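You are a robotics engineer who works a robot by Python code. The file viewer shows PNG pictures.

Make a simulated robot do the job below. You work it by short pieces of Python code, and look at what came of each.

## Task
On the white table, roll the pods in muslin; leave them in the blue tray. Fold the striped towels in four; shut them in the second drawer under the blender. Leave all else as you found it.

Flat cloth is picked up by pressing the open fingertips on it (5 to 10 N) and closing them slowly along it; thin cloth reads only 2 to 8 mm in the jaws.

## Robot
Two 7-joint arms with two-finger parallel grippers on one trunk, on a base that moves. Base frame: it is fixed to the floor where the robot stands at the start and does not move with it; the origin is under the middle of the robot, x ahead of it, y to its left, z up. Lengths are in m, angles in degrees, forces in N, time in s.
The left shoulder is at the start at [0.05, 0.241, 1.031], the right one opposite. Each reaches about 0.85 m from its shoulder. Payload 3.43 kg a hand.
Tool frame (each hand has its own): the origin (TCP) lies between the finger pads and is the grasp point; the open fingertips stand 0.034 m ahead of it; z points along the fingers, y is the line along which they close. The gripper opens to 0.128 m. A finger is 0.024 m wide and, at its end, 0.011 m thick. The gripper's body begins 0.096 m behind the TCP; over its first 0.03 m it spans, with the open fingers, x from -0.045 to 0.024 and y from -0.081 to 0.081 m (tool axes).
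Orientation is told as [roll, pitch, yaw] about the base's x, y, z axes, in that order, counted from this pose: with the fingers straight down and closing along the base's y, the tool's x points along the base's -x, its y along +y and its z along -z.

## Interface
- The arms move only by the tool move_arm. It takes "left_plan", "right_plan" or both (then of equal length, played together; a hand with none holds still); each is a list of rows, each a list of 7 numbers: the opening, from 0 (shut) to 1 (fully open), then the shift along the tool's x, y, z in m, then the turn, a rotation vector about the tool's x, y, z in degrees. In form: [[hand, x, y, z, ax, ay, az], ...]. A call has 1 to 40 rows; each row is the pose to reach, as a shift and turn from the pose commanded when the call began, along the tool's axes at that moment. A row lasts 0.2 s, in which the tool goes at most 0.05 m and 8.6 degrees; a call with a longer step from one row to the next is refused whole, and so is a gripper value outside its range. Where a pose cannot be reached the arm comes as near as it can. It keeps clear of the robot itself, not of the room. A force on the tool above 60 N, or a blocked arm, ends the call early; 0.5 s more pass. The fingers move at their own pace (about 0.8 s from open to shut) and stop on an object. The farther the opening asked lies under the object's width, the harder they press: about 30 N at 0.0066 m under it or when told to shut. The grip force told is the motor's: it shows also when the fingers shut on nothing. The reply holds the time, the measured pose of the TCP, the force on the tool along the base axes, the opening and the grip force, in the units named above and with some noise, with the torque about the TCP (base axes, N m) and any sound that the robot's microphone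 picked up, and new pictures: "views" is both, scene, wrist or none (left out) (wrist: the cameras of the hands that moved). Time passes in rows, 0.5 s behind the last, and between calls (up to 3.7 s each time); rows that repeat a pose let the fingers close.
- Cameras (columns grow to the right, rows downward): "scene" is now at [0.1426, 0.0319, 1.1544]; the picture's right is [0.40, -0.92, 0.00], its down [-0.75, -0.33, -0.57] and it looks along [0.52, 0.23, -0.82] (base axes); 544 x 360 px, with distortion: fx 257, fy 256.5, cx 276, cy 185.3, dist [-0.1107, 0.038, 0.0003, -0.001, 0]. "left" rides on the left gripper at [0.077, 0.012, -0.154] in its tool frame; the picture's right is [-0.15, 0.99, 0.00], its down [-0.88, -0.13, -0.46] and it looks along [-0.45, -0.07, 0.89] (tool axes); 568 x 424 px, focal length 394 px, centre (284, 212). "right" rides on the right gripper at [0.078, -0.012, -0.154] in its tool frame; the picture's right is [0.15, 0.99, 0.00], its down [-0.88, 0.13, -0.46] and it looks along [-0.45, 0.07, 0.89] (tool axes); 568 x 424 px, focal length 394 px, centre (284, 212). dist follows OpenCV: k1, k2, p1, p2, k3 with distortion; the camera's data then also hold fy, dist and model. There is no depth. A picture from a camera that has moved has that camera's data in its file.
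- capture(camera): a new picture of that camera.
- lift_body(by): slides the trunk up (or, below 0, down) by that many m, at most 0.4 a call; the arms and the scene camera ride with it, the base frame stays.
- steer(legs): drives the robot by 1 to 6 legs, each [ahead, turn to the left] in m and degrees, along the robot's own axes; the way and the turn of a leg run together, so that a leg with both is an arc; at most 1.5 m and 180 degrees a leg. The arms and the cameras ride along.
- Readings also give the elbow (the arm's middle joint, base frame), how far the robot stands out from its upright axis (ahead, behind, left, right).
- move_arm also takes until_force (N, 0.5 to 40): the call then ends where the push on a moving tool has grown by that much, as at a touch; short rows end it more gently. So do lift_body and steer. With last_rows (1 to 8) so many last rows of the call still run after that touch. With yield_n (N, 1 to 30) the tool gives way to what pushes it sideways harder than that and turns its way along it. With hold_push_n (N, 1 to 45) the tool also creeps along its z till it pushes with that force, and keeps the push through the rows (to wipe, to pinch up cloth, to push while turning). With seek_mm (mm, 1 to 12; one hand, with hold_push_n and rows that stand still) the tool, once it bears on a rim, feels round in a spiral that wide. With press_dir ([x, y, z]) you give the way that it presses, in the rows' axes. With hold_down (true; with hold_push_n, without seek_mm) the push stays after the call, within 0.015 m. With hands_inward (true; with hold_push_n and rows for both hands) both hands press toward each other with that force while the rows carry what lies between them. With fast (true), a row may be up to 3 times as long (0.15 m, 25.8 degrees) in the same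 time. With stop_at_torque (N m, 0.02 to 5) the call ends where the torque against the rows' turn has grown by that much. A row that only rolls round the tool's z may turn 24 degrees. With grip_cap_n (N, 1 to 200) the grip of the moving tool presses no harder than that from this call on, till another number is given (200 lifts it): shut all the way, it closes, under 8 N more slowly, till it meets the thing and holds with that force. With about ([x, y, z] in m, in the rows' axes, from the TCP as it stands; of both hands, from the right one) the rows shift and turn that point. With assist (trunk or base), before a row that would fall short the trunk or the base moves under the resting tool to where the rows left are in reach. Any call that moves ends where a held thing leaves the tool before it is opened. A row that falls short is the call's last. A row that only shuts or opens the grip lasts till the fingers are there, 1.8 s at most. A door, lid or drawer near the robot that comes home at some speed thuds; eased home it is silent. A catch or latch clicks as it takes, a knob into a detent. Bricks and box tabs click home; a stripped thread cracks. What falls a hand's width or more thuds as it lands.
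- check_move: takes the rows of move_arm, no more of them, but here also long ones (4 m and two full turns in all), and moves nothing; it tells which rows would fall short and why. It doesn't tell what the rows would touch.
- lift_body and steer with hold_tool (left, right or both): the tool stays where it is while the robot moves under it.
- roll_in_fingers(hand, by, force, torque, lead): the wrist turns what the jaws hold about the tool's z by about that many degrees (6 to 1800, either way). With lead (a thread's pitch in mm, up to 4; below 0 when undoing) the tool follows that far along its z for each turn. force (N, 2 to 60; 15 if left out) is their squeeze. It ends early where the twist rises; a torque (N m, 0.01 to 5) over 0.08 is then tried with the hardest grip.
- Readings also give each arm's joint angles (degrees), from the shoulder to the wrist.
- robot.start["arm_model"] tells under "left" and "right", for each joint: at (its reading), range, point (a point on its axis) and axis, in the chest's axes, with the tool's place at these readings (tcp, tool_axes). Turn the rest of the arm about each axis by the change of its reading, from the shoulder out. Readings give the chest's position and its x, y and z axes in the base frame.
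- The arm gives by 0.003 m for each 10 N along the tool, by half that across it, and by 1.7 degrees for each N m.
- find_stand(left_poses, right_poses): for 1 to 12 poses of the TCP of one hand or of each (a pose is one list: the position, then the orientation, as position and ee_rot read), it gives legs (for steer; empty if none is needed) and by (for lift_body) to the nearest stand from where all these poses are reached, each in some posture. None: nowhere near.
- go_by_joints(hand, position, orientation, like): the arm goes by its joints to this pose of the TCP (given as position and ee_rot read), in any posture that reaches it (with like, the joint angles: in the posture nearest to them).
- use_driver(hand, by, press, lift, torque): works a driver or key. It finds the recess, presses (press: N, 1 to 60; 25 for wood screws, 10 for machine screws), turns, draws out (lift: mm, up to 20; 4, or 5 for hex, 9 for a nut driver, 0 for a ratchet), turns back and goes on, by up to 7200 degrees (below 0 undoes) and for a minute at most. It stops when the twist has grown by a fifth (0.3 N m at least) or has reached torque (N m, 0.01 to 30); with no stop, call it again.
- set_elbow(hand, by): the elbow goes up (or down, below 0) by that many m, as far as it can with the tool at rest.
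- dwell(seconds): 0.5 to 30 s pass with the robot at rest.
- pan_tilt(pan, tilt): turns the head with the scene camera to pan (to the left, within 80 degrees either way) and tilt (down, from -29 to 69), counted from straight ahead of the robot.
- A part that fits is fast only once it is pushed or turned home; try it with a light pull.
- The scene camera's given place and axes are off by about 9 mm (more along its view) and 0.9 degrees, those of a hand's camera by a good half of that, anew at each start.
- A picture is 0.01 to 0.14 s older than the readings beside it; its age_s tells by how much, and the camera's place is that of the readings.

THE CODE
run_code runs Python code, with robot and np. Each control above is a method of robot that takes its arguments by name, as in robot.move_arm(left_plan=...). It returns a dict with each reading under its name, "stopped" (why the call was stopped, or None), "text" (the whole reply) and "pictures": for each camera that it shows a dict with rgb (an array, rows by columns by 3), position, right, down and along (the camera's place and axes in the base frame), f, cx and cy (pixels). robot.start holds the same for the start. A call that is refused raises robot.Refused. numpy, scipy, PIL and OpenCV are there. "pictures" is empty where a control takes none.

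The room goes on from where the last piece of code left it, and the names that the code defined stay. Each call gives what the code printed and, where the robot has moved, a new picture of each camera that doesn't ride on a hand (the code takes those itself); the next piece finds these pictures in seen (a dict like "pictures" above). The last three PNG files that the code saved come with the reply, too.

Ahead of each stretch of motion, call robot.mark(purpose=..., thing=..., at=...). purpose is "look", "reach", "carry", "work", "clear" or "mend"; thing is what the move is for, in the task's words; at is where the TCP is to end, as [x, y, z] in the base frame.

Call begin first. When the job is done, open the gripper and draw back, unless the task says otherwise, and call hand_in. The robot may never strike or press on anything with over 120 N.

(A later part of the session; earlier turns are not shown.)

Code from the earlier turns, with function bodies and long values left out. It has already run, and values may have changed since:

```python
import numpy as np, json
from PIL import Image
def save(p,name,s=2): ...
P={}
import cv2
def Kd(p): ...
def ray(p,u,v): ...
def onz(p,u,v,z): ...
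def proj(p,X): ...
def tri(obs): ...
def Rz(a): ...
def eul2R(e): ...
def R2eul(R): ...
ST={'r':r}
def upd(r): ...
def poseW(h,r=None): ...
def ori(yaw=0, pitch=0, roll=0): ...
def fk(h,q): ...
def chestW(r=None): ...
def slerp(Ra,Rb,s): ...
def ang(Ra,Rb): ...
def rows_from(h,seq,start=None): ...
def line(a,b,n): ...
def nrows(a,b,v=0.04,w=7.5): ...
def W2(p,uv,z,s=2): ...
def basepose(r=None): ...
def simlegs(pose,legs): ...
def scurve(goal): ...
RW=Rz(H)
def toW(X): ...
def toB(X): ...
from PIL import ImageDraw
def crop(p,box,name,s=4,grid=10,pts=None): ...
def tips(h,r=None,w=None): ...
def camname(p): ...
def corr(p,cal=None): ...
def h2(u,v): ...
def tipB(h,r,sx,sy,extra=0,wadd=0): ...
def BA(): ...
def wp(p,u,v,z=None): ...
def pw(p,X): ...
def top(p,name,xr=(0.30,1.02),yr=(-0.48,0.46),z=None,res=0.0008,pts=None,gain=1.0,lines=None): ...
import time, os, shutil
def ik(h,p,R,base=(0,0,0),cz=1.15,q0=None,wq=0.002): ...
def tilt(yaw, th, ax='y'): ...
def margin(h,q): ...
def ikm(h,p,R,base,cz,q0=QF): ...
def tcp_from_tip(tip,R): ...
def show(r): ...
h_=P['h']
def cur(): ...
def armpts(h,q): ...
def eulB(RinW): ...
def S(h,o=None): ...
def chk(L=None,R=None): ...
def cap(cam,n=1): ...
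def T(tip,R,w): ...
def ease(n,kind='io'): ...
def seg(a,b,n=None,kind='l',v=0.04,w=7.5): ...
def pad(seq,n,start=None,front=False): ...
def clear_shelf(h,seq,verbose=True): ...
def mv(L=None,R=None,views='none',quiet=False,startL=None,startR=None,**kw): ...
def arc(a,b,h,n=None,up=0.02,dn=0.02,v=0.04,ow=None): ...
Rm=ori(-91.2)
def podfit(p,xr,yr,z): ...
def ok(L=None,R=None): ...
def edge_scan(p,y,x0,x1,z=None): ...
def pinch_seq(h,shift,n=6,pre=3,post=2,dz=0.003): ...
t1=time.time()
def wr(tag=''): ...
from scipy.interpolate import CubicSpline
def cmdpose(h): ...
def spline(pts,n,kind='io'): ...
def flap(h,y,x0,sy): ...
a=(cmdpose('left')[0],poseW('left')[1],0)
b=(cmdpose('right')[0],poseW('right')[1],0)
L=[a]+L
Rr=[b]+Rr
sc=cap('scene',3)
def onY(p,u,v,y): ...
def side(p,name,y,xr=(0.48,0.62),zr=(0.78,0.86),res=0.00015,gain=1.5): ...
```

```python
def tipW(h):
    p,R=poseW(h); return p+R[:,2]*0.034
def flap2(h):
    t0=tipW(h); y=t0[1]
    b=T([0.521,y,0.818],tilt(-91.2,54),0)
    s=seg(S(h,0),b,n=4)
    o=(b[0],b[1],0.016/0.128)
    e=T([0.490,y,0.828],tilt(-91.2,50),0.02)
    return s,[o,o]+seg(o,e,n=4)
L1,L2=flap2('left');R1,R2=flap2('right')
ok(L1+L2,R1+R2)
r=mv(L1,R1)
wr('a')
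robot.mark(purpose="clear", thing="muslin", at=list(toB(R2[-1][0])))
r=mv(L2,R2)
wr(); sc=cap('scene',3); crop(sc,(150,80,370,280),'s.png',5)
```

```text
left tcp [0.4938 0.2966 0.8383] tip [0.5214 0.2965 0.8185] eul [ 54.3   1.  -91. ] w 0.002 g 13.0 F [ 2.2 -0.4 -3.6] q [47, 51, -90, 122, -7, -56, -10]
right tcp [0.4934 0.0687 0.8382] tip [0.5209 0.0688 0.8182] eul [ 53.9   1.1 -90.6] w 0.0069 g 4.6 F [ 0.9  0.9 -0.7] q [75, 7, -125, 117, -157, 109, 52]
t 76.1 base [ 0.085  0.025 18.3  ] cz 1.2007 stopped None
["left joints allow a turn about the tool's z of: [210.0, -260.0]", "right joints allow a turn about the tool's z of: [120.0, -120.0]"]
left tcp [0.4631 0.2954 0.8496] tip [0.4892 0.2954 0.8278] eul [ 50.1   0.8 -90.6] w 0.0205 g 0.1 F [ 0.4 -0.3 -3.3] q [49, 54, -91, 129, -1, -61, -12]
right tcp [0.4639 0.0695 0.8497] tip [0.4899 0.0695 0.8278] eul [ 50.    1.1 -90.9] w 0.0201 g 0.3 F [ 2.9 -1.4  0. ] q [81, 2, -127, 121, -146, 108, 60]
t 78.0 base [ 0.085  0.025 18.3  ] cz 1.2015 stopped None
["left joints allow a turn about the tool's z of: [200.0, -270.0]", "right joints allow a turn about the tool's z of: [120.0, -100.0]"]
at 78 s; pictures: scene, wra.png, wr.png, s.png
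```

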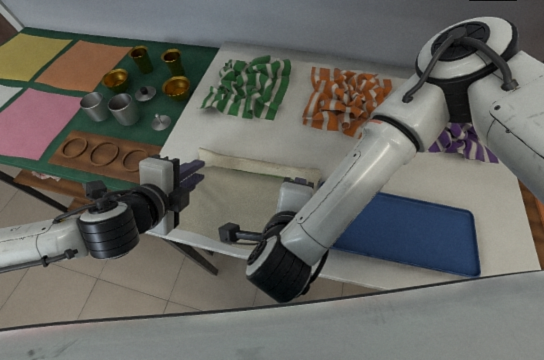

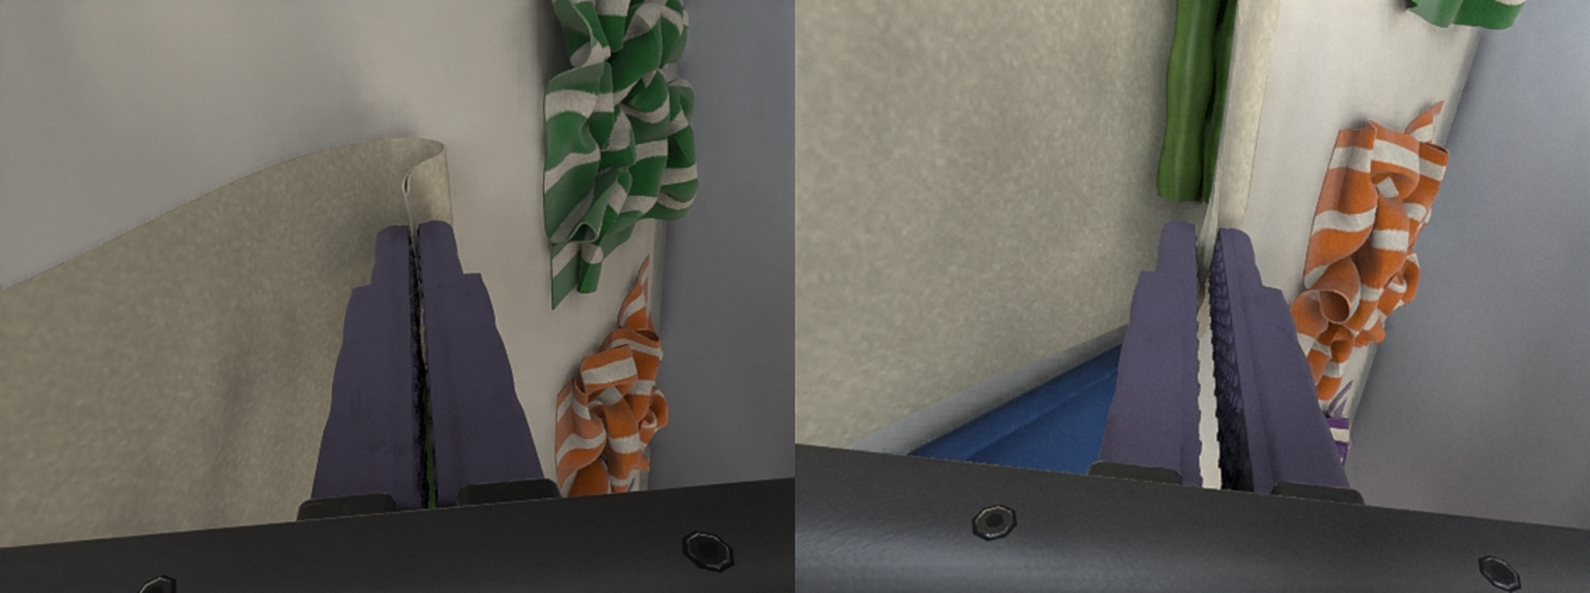

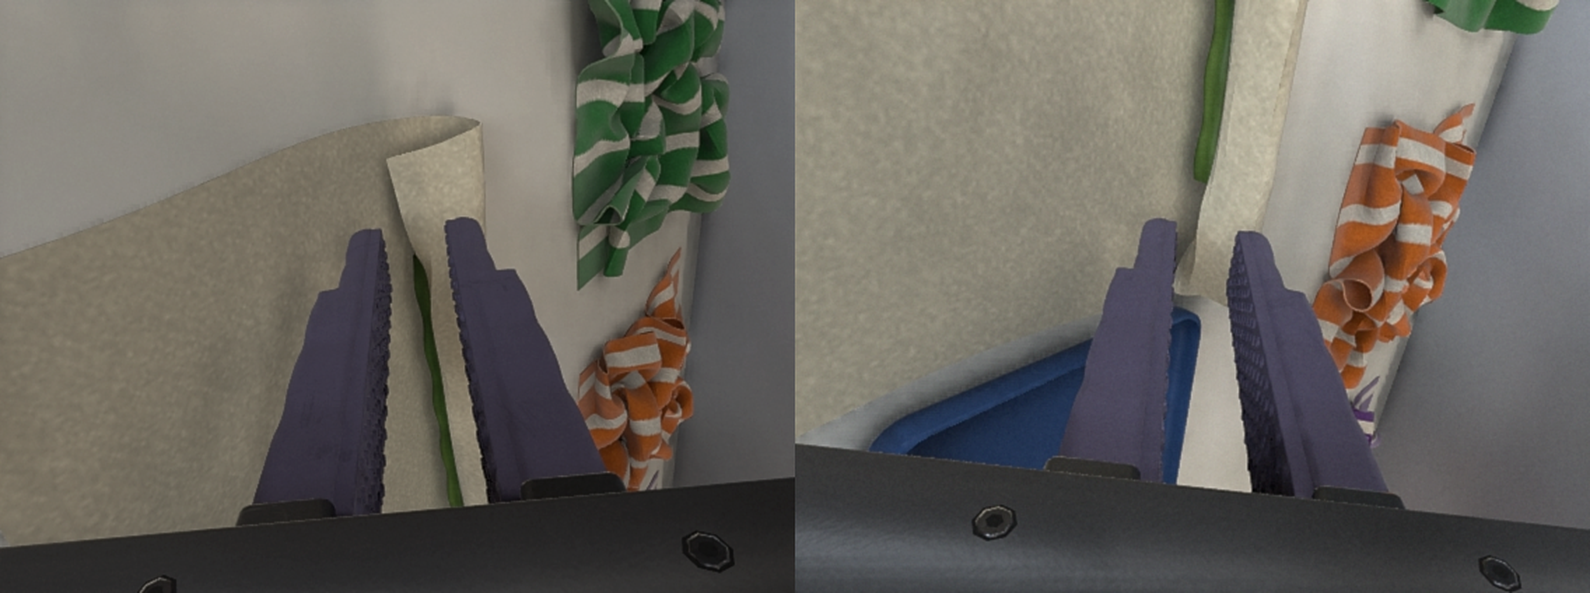

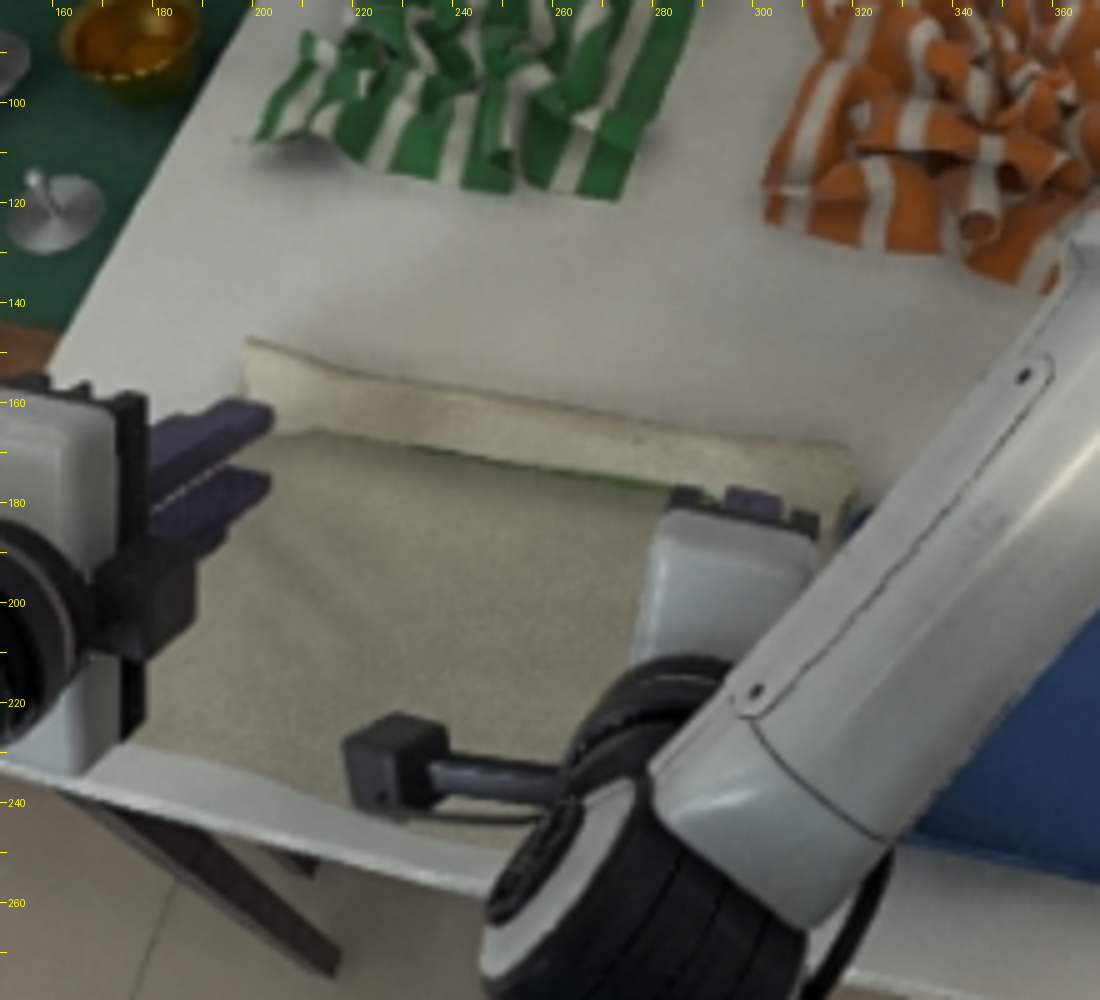

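```python
P['l']=cap('left',2);P['r']=cap('right',2)
def cropg(p,box,name,s=4,gain=1.4,**k):
    q=dict(p); q['rgb']=p['rgb']*gain; crop(q,box,name,s,**k)
cropg(P['l'],(200,60,400,370),'a.png',3)
cropg(P['r'],(240,0,400,240),'b.png',4)
top(sc,'t.png',xr=(0.44,0.62),yr=(0.0,0.36),z=0.81,res=0.0003,gain=1.4)
```

```text
at 78 s; pictures: a.png, b.png, t.png
```

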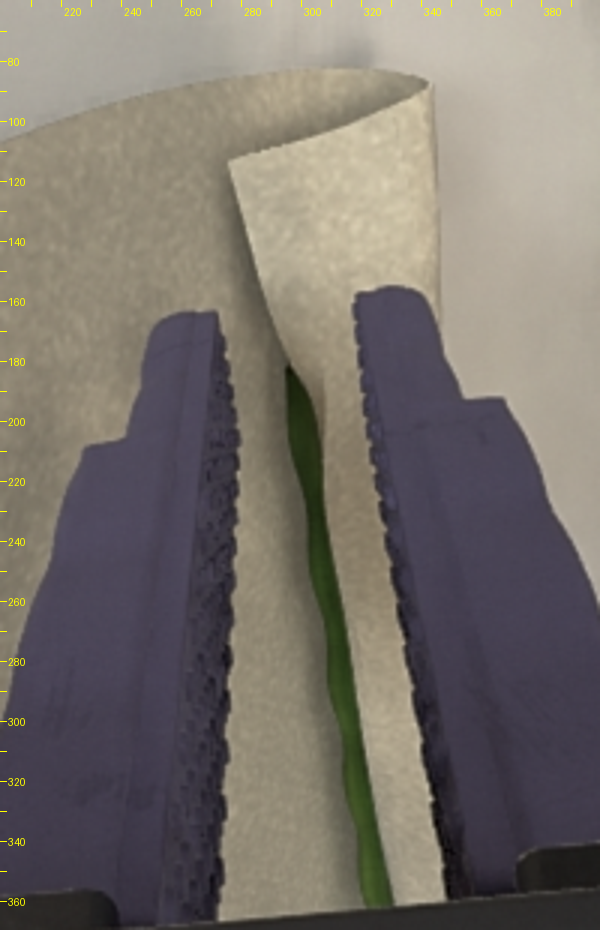

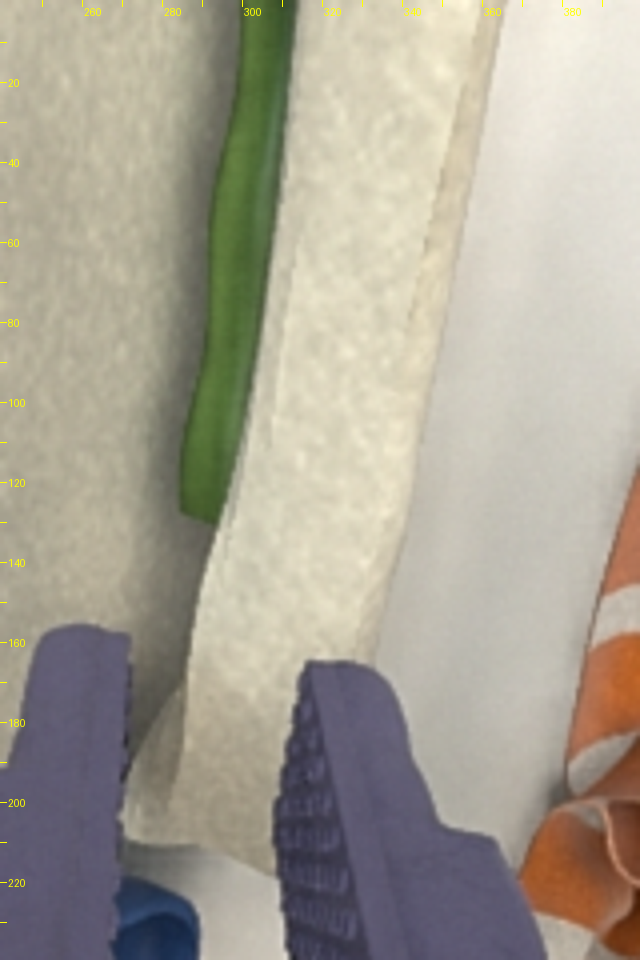

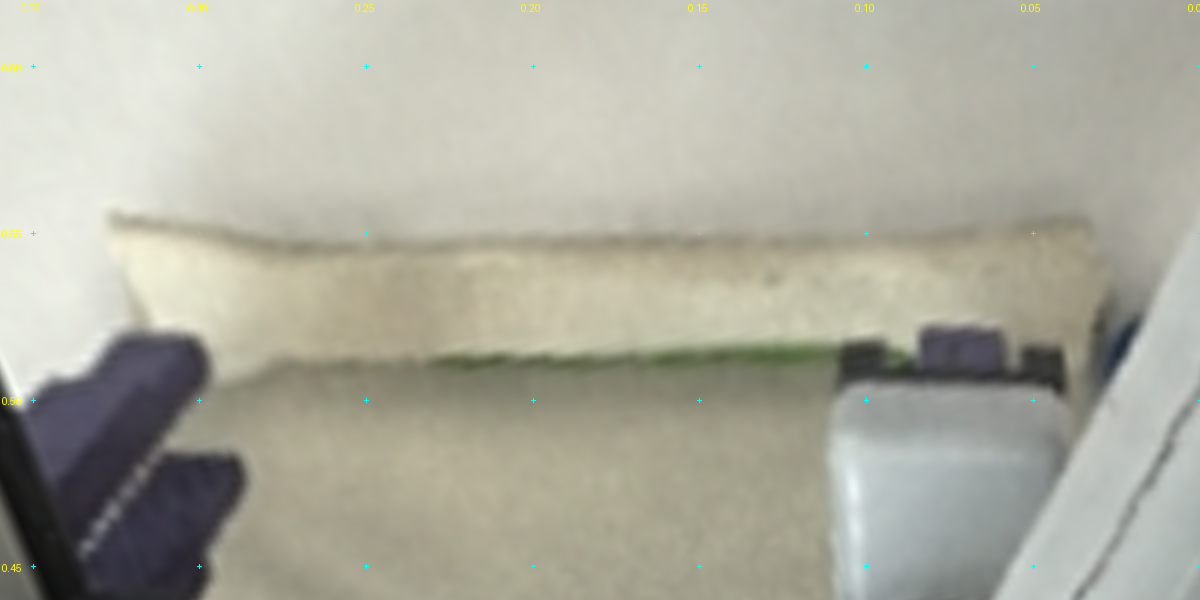

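```python
def sline(p,u,v):
    a=wp(p,u,v,0.80); b=wp(p,u,v,0.82); return 'X@.80 %.4f X@.82 %.4f Y %.3f slope %.0f'%(a[0],b[0],a[1],np.degrees(np.arctan2(a[0]-b[0],0.02)))
for nm,uv in [('podfront',(292,60)),('podfront',(285,115)),('flapedge',(308,60)),('flapedge',(299,110)),('hem',(347,50)),('rear',(355,55)),('rear',(364,5))]: print('R',nm,sline(P['r'],*uv))
for nm,uv in [('podfront',(295,200)),('podfront',(302,240)),('podfront',(313,320)),('flapedge',(309,240)),('flapedge',(322,320)),('corner',(276,113)),('rear',(345,140))]: print('L',nm,sline(P['l'],*uv))
for y in (0.12,0.18,0.24):
    for nm,X in [('rear',0.548),('flapedge',0.5145),('podfront',0.511)]:
        u,v=pw(sc,[X,y,0.81])[0]; print('S',nm,sline(sc,u,v))
```

```text
R podfront X@.80 0.5138 X@.82 0.4882 Y 0.122 slope 52
R podfront X@.80 0.5137 X@.82 0.4882 Y 0.094 slope 52
R flapedge X@.80 0.5277 X@.82 0.5001 Y 0.122 slope 54
R flapedge X@.80 0.5260 X@.82 0.4986 Y 0.095 slope 54
R hem X@.80 0.5661 X@.82 0.5328 Y 0.128 slope 59
R rear X@.80 0.5768 X@.82 0.5419 Y 0.125 slope 60
R rear X@.80 0.5760 X@.82 0.5412 Y 0.153 slope 60
L podfront X@.80 0.5145 X@.82 0.4930 Y 0.270 slope 47
L podfront X@.80 0.5150 X@.82 0.4934 Y 0.242 slope 47
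L podfront X@.80 0.5131 X@.82 0.4918 Y 0.176 slope 47
L flapedge X@.80 0.5216 X@.82 0.4991 Y 0.238 slope 48
L flapedge X@.80 0.5226 X@.82 0.5000 Y 0.169 slope 49
L corner X@.80 0.5106 X@.82 0.4896 Y 0.324 slope 46
L rear X@.80 0.5727 X@.82 0.5432 Y 0.288 slope 56
S rear X@.80 0.5544 X@.82 0.5416 Y 0.121 slope 33
S flapedge X@.80 0.5202 X@.82 0.5088 Y 0.121 slope 30
S podfront X@.80 0.5167 X@.82 0.5053 Y 0.121 slope 30
S rear X@.80 0.5544 X@.82 0.5416 Y 0.182 slope 33
S flapedge X@.80 0.5202 X@.82 0.5088 Y 0.182 slope 30
S podfront X@.80 0.5167 X@.82 0.5053 Y 0.182 slope 30
S rear X@.80 0.5544 X@.82 0.5416 Y 0.244 slope 33
S flapedge X@.80 0.5202 X@.82 0.5088 Y 0.244 slope 30
S podfront X@.80 0.5167 X@.82 0.5053 Y 0.244 slope 30
at 78 s; pictures: none, as the robot has not moved
```

```python
print([ (y,round(edge_scan(h_,y-0.046,0.345,0.39)-0.013,4)) for y in (0.31,0.295,0.25,0.2,0.15,0.1,0.069)])
robot.mark(purpose="reach", thing="muslin", at=list(toB([0.37,0.069,0.826])))
gap=0.032
bL=T([0.3525+0.008+gap/2,0.298,0.7945],Rm,gap); bR=T([0.3475+0.008+gap/2,0.066,0.7945],Rm,gap)
def appr(h,b,n):
    a=S(h); m=(b[0]+[0.012,0,0.022],slerp(a[1],b[1],0.9),b[2])
    return seg(a,m,n=n-3)+seg(m,b,n=3,kind='o')
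L=appr('left',bL,10); Rr=appr('right',bR,10)
ok(L,Rr)
r=mv(R=Rr[:2],grip_cap_n=200,quiet=True)
r=mv(L,Rr[2:])
wr(); sc=cap('scene',3); crop(sc,(150,80,370,280),'s.png',5)
```

```text
[(0.31, np.float64(0.3505)), (0.295, np.float64(0.3505)), (0.25, np.float64(0.3485)), (0.2, np.float64(0.341)), (0.15, np.float64(0.34)), (0.1, np.float64(0.344)), (0.069, np.float64(0.3485))]
left tcp [0.3765 0.298  0.8289] tip [0.3765 0.2981 0.7949] eul [ -0.1   0.2 -91.3] w 0.0304 g 0.1 F [-0.   1.2  0.4] q [64, 46, -88, 118, 67, -85, -36]
right tcp [0.3712 0.0662 0.8286] tip [0.3711 0.0661 0.7946] eul [ -0.1  -0.1 -91.1] w 0.032 g 0.1 F [ 1.2 -1.5  0.4] q [80, 21, -109, 122, -110, 76, 34]
t 81.5 base [ 0.085  0.025 18.3  ] cz 1.2011 stopped None
["left joints allow a turn about the tool's z of: [140.0, -230.0]", "right joints allow a turn about the tool's z of: [160.0, -210.0]"]
at 81 s; pictures: scene, wr.png, s.png
```

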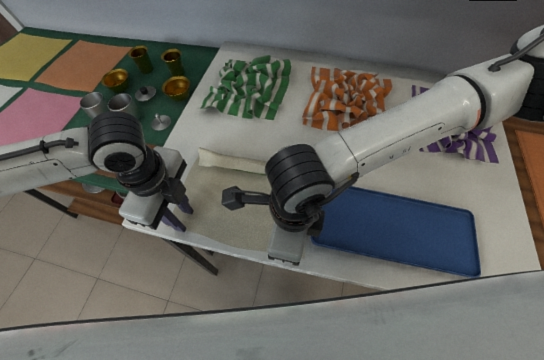

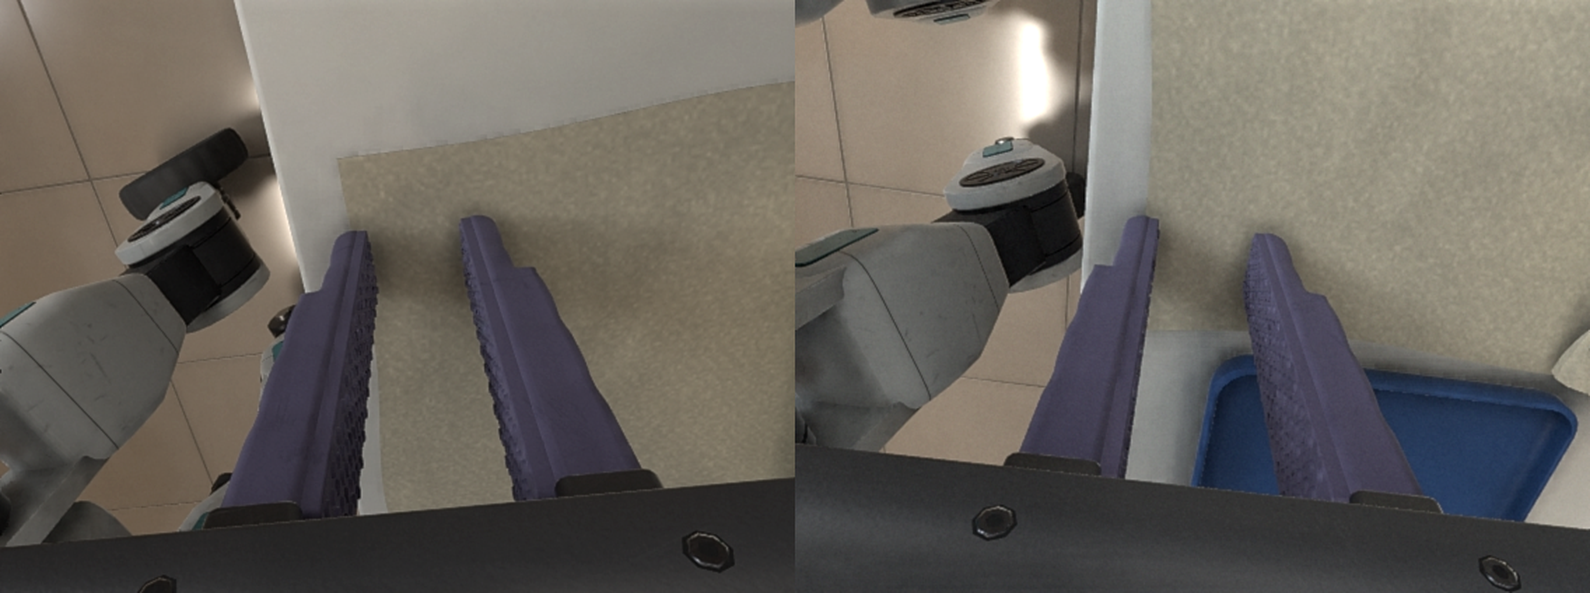

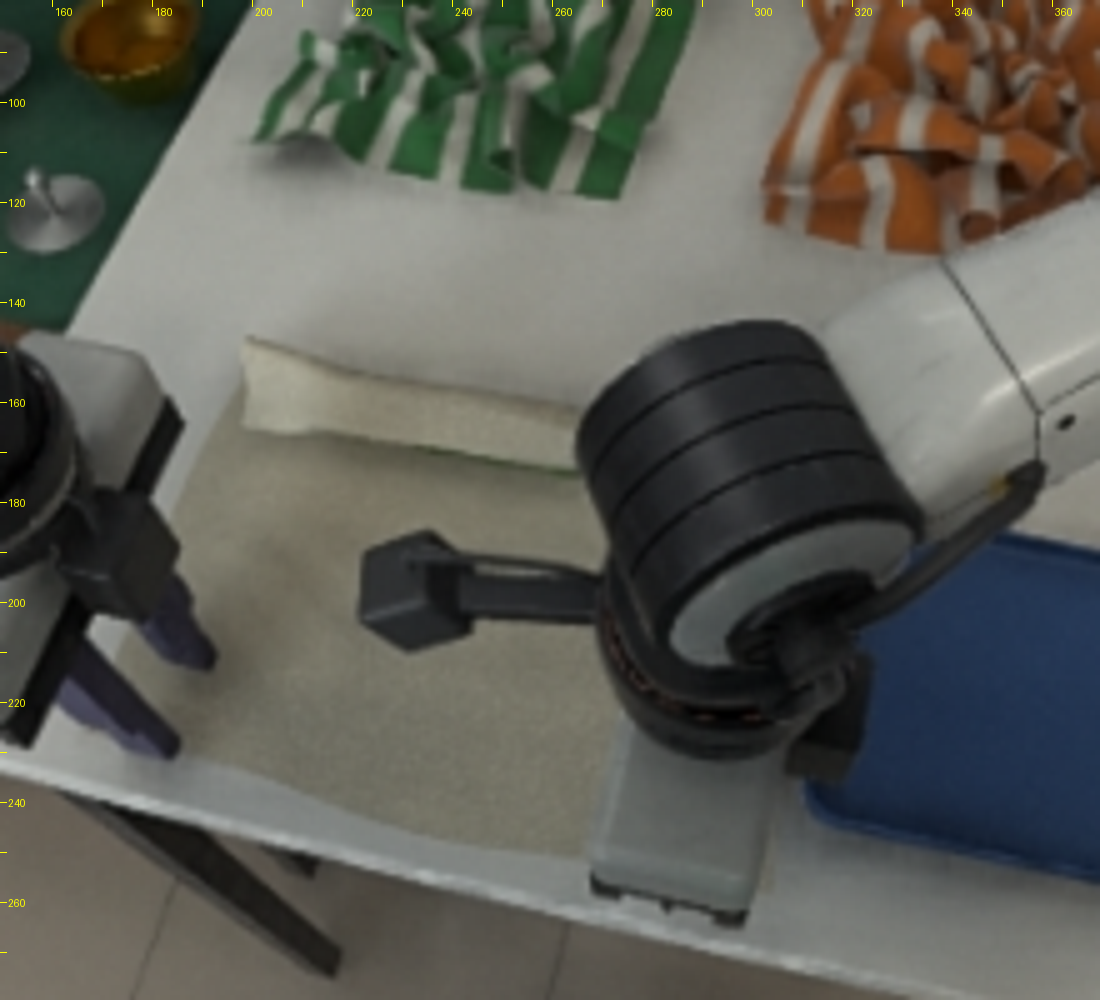

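```python
robot.mark(purpose="work", thing="muslin", at=list(toB([0.61,0.066,0.83])))
def pinch_seq(h,shift,n=5,pre=3,post=2,dz=0.003,off=(0,0,0)):
    a=S(h); a0=(a[0]+np.array(off),a[1],a[2]); a=(a0[0]-[0,0,dz],a[1],a[2])
    b=(a[0]+np.array(shift),a[1],0.0)
    return ([a0] if np.any(off) else [a])+[a]*(pre-1)+seg(a,b,n=n)+[b]*post
L=pinch_seq('left',[0.013,0,0],dz=0.0035,n=4); Rr=pinch_seq('right',[0.014,0,0],dz=0.0035,n=4,off=(0.004,0,0))
r=mv(L,Rr,hold_push_n=6)
wr()
```

```text
left tcp [0.3891 0.298  0.8255] tip [0.389  0.298  0.7915] eul [ -0.1   0.1 -91.3] w 0.0069 g 17.5 F [-1.8 -0.4  7.2] q [64, 44, -88, 115, 67, -84, -38]
right tcp [0.3888 0.0664 0.8252] tip [0.3887 0.0662 0.7912] eul [ -0.2  -0.2 -90.9] w 0.0063 g 12.9 F [-1.9 -0.6  5.2] q [80, 22, -109, 119, -109, 75, 30]
t 83.4 base [ 0.085  0.025 18.3  ] cz 1.2012 stopped None
["left joints allow a turn about the tool's z of: [140.0, -230.0]", "right joints allow a turn about the tool's z of: [170.0, -210.0]"]
at 83 s; pictures: scene, wr.png
```

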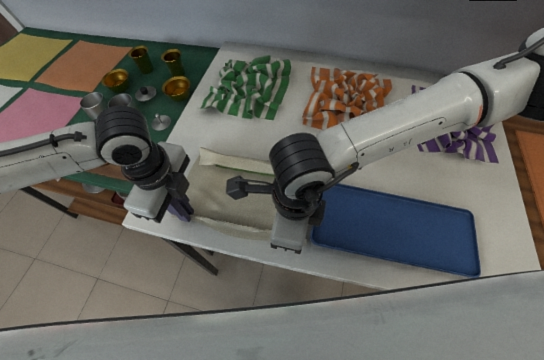

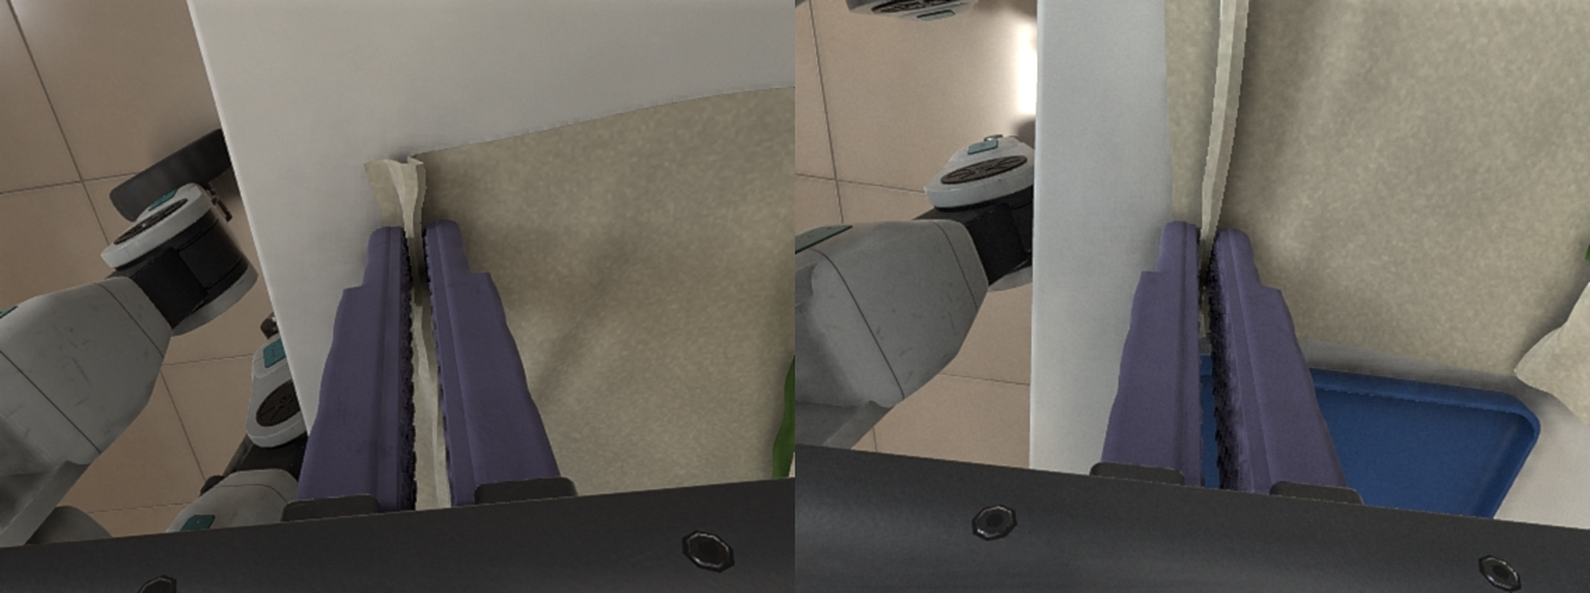

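```python
def involute(cs,rho,L,amax,n=60):
    # cloth leaves the bottom of cs[0] toward -X and wraps up the front, over the top
    out=[]
    for a in np.linspace(0,amax,n):
        A=np.radians(a); d=np.array([-np.cos(A),np.sin(A)]); nrm=np.array([-np.sin(A),-np.cos(A)])
        k=int(np.argmax([np.dot(c,nrm)+1e-9*i*(-1 if a<30 else 1) for i,c in enumerate(cs)])) if a>1 else 0
        used=rho*A+sum(np.linalg.norm(cs[i+1]-cs[i]) for i in range(k))
        out.append(np.r_[cs[k]+rho*nrm+d*(L-used),a])
    return np.array(out)
cs=[np.array([0.526,0.7995]),np.array([0.5345,0.8135])]
iv=involute(cs,0.0098,0.134-0.004,192); print(iv[::6],iv[-1])
def tailpath(h):
    t0=tipW(h); y=t0[1]
    pts=[[t0[0],y,t0[2],0]]+[[p[0],y,p[1],np.interp(p[2],[0,60,130,192],[0,0,14,8])] for p in iv[5::6]]
    pts+=[[0.610,y,0.7985,5]]
    pts=np.array(pts); pts[:,0]+=(y-0.182)*0.0
    return [T(p[:3],tilt(-91.2,p[3]),0) for p in spline(pts,19)]
L=tailpath('left');Rr=tailpath('right')
print(np.array([p+R[:,2]*.034 for p,R,o in L])[:,[0,2]].T)
clear_shelf('right',Rr);clear_shelf('left',L);ok(L,Rr)
```

```text
[[  0.396    0.7897   0.    ]
 [  0.4033   0.8326  19.5254]
 [  0.4241   0.8696  39.0508]
 [  0.4551   0.8968  58.5763]
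 [  0.4924   0.9116  78.1017]
 [  0.5313   0.9131  97.6271]
 [  0.5675   0.9018 117.1525]
 [  0.5934   0.8825 136.678 ]
 [  0.6101   0.8575 156.2034]
 [  0.6171   0.8295 175.7288]] [  0.6156   0.8063 192.    ]
[[0.3926 0.397  0.4025 0.4096 0.4194 0.4334 0.4515 0.4729 0.4967 0.5216
  0.5461 0.5685 0.5876 0.6021 0.6112 0.6161 0.6183 0.6161 0.61  ]
 [0.8018 0.8145 0.8293 0.846  0.8634 0.88   0.8945 0.9057 0.9124 0.914
  0.9101 0.9013 0.8882 0.8719 0.8543 0.8369 0.8205 0.8075 0.7985]]
right shelf clearance 0.049 joint margin 23 ik err 0.0000
left shelf clearance 0.049 joint margin 20 ik err 0.0000
at 83 s; pictures: scene
```

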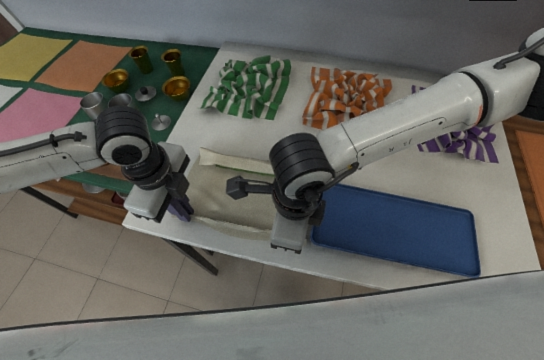

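```python
t1=time.time()
r=mv(L,Rr,startL=cmdpose('left'),startR=cmdpose('right')); print(time.time()-t1)
wr(); sc=cap('scene',3); cropg(sc,(150,80,370,220),'s.png',6,gain=1.2)
```

```text
left tcp [0.6075 0.2983 0.8314] tip [0.6105 0.2984 0.7975] eul [  5.1   0.2 -91.4] w 0.0069 g 17.4 F [ 0.5  0.8 -1.2] q [71, 16, -82, 62, 70, -79, -63]
right tcp [0.6072 0.0655 0.8317] tip [0.6103 0.0658 0.7978] eul [  5.2   0.5 -91.3] w 0.002 g 30.0 F [ 1.3 -1.8  1.4] q [83, 26, -104, 86, -101, 71, -7]
t 87.7 base [ 0.085  0.025 18.3  ] cz 1.2002 stopped None
["left joints allow a turn about the tool's z of: [110.0, -270.0]", "right joints allow a turn about the tool's z of: [180.0, -160.0]"]
33.41548418998718
at 88 s; pictures: scene, wr.png, s.png
```

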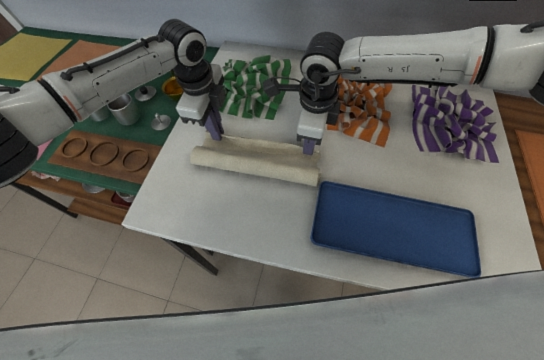

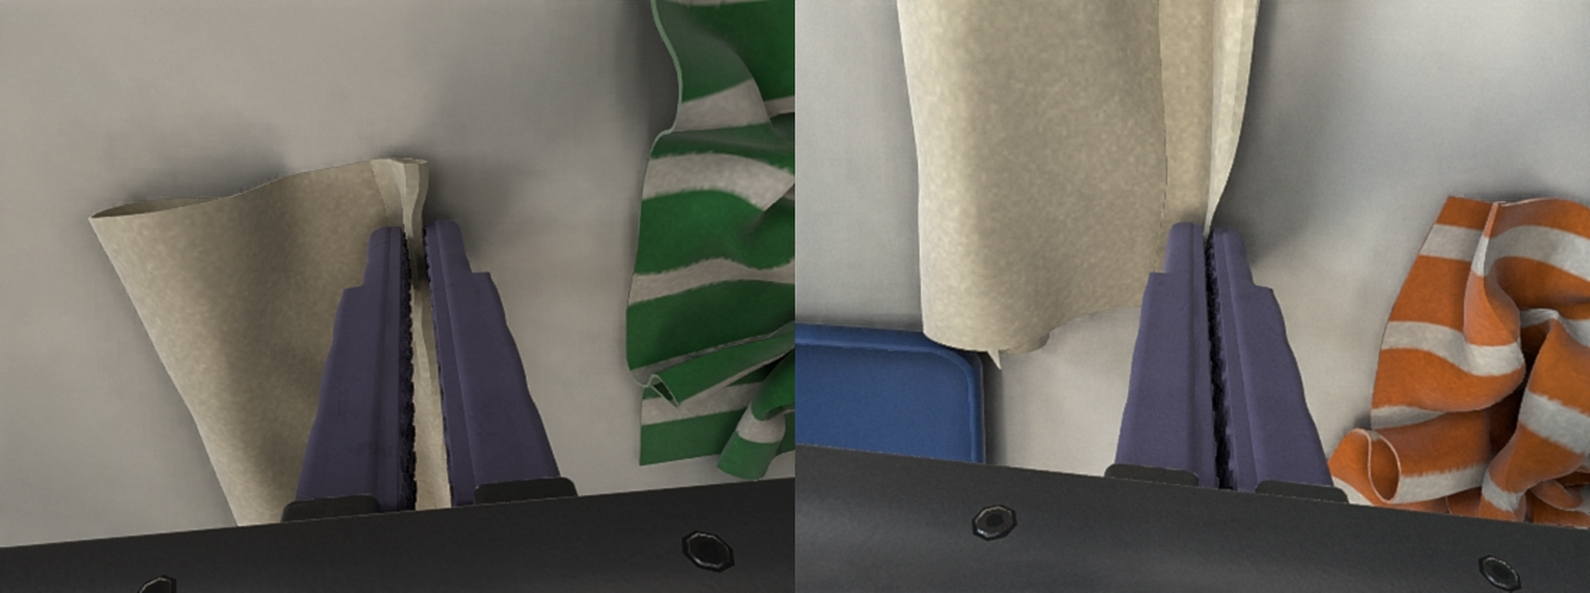

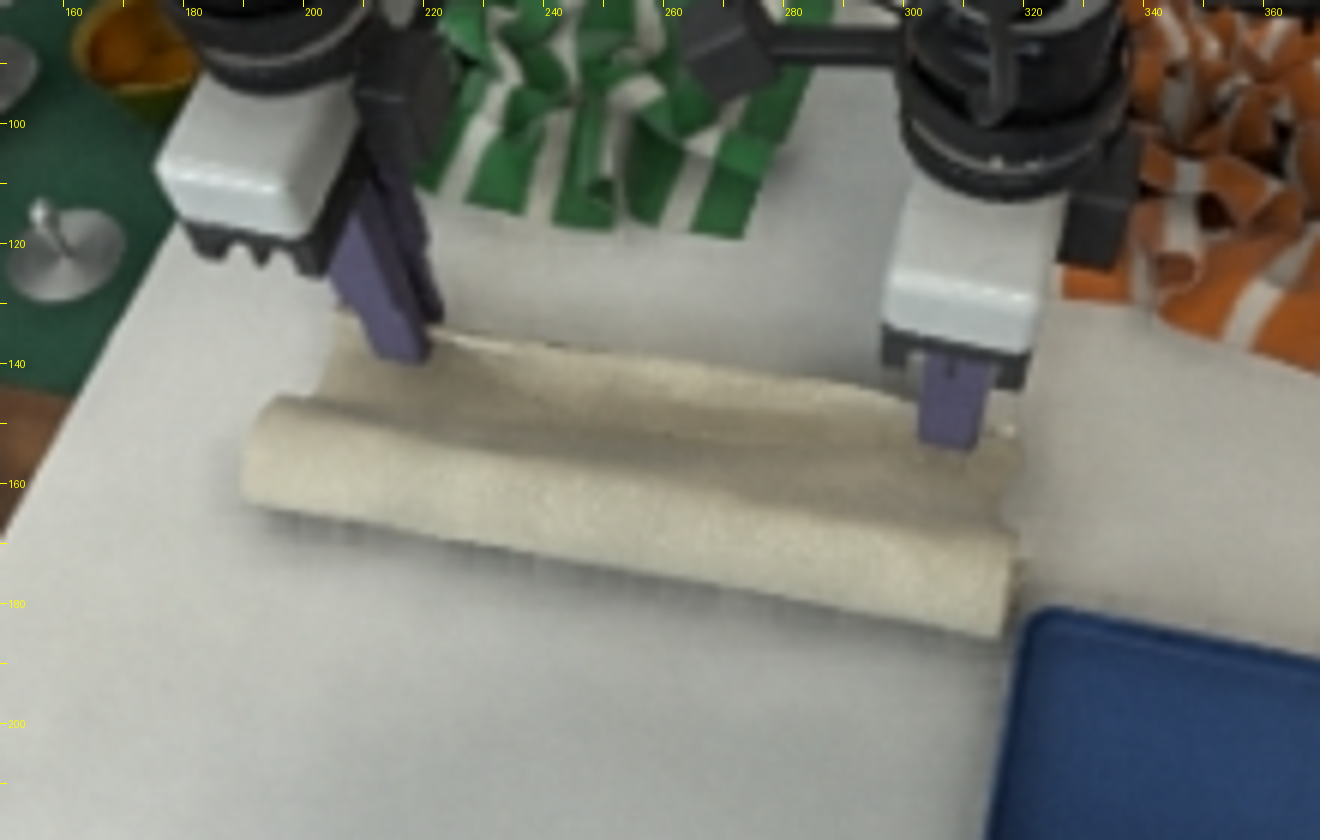

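```python
for nm,uv in [('front',(200,165.3)),('front',(230,170.3)),('front',(260,175.5)),('front',(290,181)),('front',(312,185)),('top',(230,154.5)),('top',(260,159)),('top',(290,166))]: print('S',nm,sline(sc,*uv))
k=1/1.4
for nm,uv in [('front',((897-795)*k,5*k)),('front',((915-795)*k,200*k)),('front',((923-795)*k,320*k))]: print('R',nm,sline(P['r'],*uv))
for nm,uv in [('front',(92*k,220*k)),('front',(170*k,375*k)),('front',(236*k,520*k))]: print('L',nm,sline(P['l'],*uv))
```

```text
S front X@.80 0.5103 X@.82 0.4992 Y 0.310 slope 29
S front X@.80 0.5118 X@.82 0.5006 Y 0.236 slope 29
S front X@.80 0.5128 X@.82 0.5016 Y 0.164 slope 29
S front X@.80 0.5131 X@.82 0.5019 Y 0.094 slope 29
S front X@.80 0.5135 X@.82 0.5022 Y 0.043 slope 29
S top X@.80 0.5549 X@.82 0.5421 Y 0.249 slope 33
S top X@.80 0.5573 X@.82 0.5443 Y 0.175 slope 33
S top X@.80 0.5529 X@.82 0.5401 Y 0.101 slope 33
R front X@.80 0.5163 X@.82 0.5235 Y 0.133 slope -20
R front X@.80 0.5157 X@.82 0.5229 Y 0.078 slope -20
R front X@.80 0.5141 X@.82 0.5215 Y 0.034 slope -20
L front X@.80 0.5109 X@.82 0.5213 Y 0.333 slope -28
L front X@.80 0.5143 X@.82 0.5244 Y 0.272 slope -27
L front X@.80 0.5158 X@.82 0.5257 Y 0.196 slope -26
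at 88 s; pictures: none, as the robot has not moved
```

```python
robot.mark(purpose="clear", thing="muslin", at=list(toB([0.64,0.066,0.85])))
def rel(h,yg):
    t0=tipW(h); y=t0[1]; R5=tilt(-91.2,6)
    a=T([0.615,y,0.797],R5,0.02); b=T([0.648,y,0.7965],R5,0.02); c=T([0.645,y,0.82],tilt(-91.2,10),0.025)
    g=T([0.536,yg,0.842],Rm,0.062)
    m=T([0.60,(y+yg)/2,0.842],tilt(-91.2,8),0.045)
    return [a,a]+seg(a,b,n=4)+seg(b,c,n=2)+seg(c,m,n=2)+seg(m,g,n=3,kind='o')
L=rel('left',0.252);Rr=rel('right',0.112)
clear_shelf('right',Rr);clear_shelf('left',L);ok(L,Rr)
r=mv(L,Rr)
wr(); sc=cap('scene',3); cropg(sc,(150,80,370,220),'s.png',6,gain=1.2)
```

```text
right shelf clearance 0.033 joint margin 37 ik err 0.0000
left shelf clearance 0.033 joint margin 25 ik err 0.0000
left tcp [0.536  0.252  0.8762] tip [0.5359 0.2519 0.8422] eul [ -0.1  -0.1 -90.8] w 0.0617 g 0.1 F [-0.2  1.7  0.7] q [74, 20, -82, 83, 75, -90, -48]
right tcp [0.5366 0.1123 0.8763] tip [0.5367 0.1121 0.8423] eul [  0.1  -0.3 -91.2] w 0.062 g 0.1 F [2.2 0.3 0.4] q [87, 20, -101, 92, -94, 78, 2]
t 90.8 base [ 0.085  0.025 18.3  ] cz 1.1988 stopped None
["left joints allow a turn about the tool's z of: [120.0, -230.0]", "right joints allow a turn about the tool's z of: [170.0, -170.0]"]
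at 91 s; pictures: scene, wr.png, s.png
```

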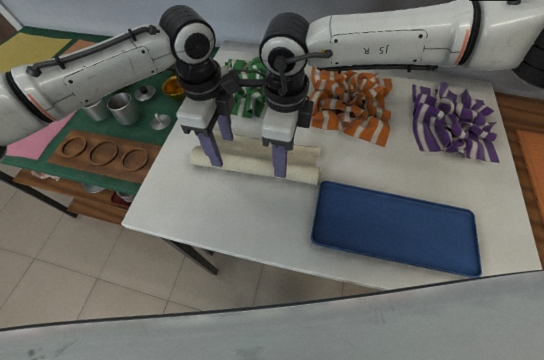

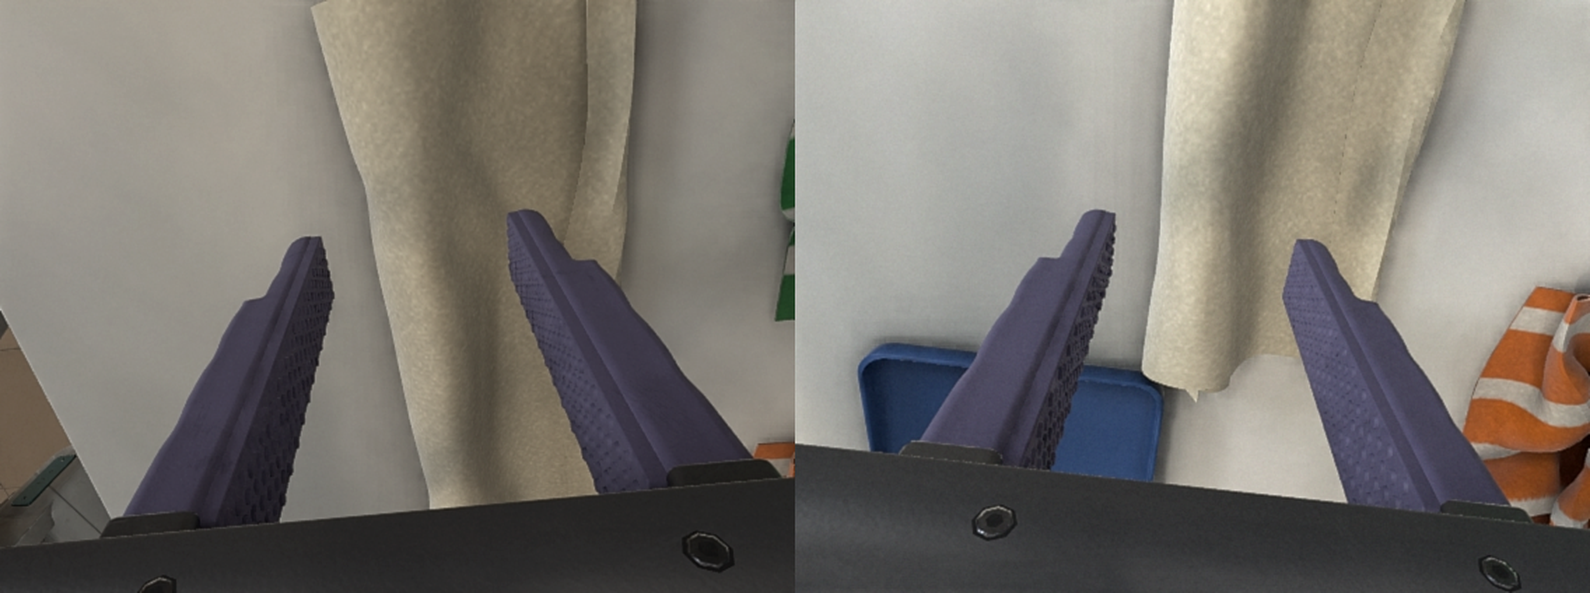

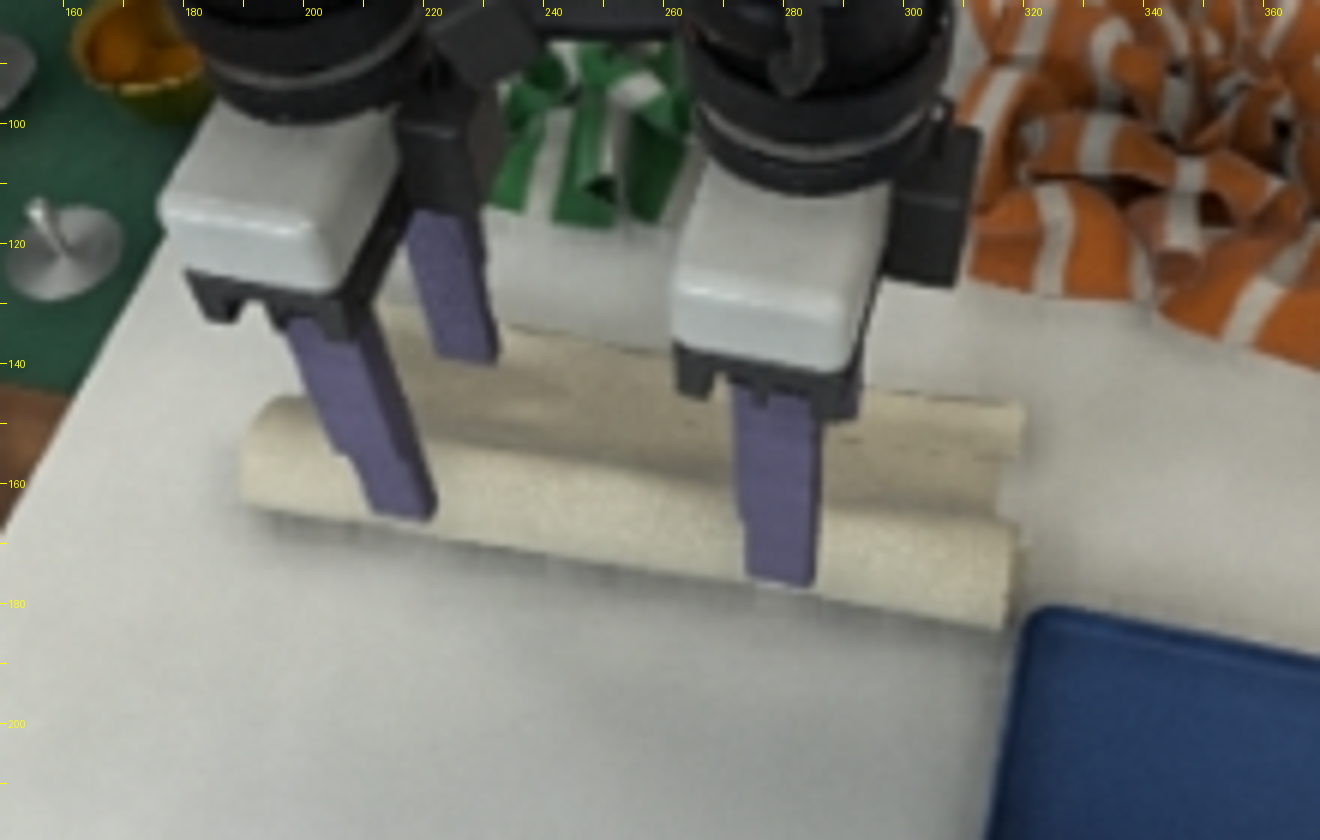

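```python
robot.mark(purpose="reach", thing="pods in muslin", at=list(toB([0.536,0.112,0.8285])))
gL=T([0.5355,0.252,0.7945],Rm,0.060); gR=T([0.5355,0.112,0.7945],Rm,0.060)
L=seg(S('left'),gL,n=5,kind='o'); Rr=seg(S('right'),gR,n=5,kind='o')
r=mv(L,Rr,quiet=True)
cl=lambda g_,w:(g_[0],g_[1],w/0.128)
r=mv([cl(gL,0.048),cl(gL,0.040),cl(gL,0.033)],[cl(gR,0.048),cl(gR,0.040),cl(gR,0.033)],grip_cap_n=10)
wr(); sc=cap('scene',3); cropg(sc,(150,80,370,220),'s.png',6,gain=1.2)
```

```text
left tcp [0.5368 0.252  0.8295] tip [0.5368 0.2522 0.7955] eul [  0.    0.3 -91.1] w 0.0356 g 8.8 F [ 0.7  0.6 -0.6] q [70, 19, -85, 79, 72, -85, -49]
right tcp [0.5354 0.1124 0.8289] tip [0.5354 0.1125 0.7949] eul [ -0.1   0.1 -91. ] w 0.0356 g 9.2 F [-1.1 -1.1 -0.3] q [82, 19, -104, 89, -98, 73, 1]
t 94.9 base [ 0.085  0.025 18.3  ] cz 1.2003 stopped None
["left joints allow a turn about the tool's z of: [120.0, -260.0]", "right joints allow a turn about the tool's z of: [170.0, -170.0]"]
at 95 s; pictures: scene, wr.png, s.png
```

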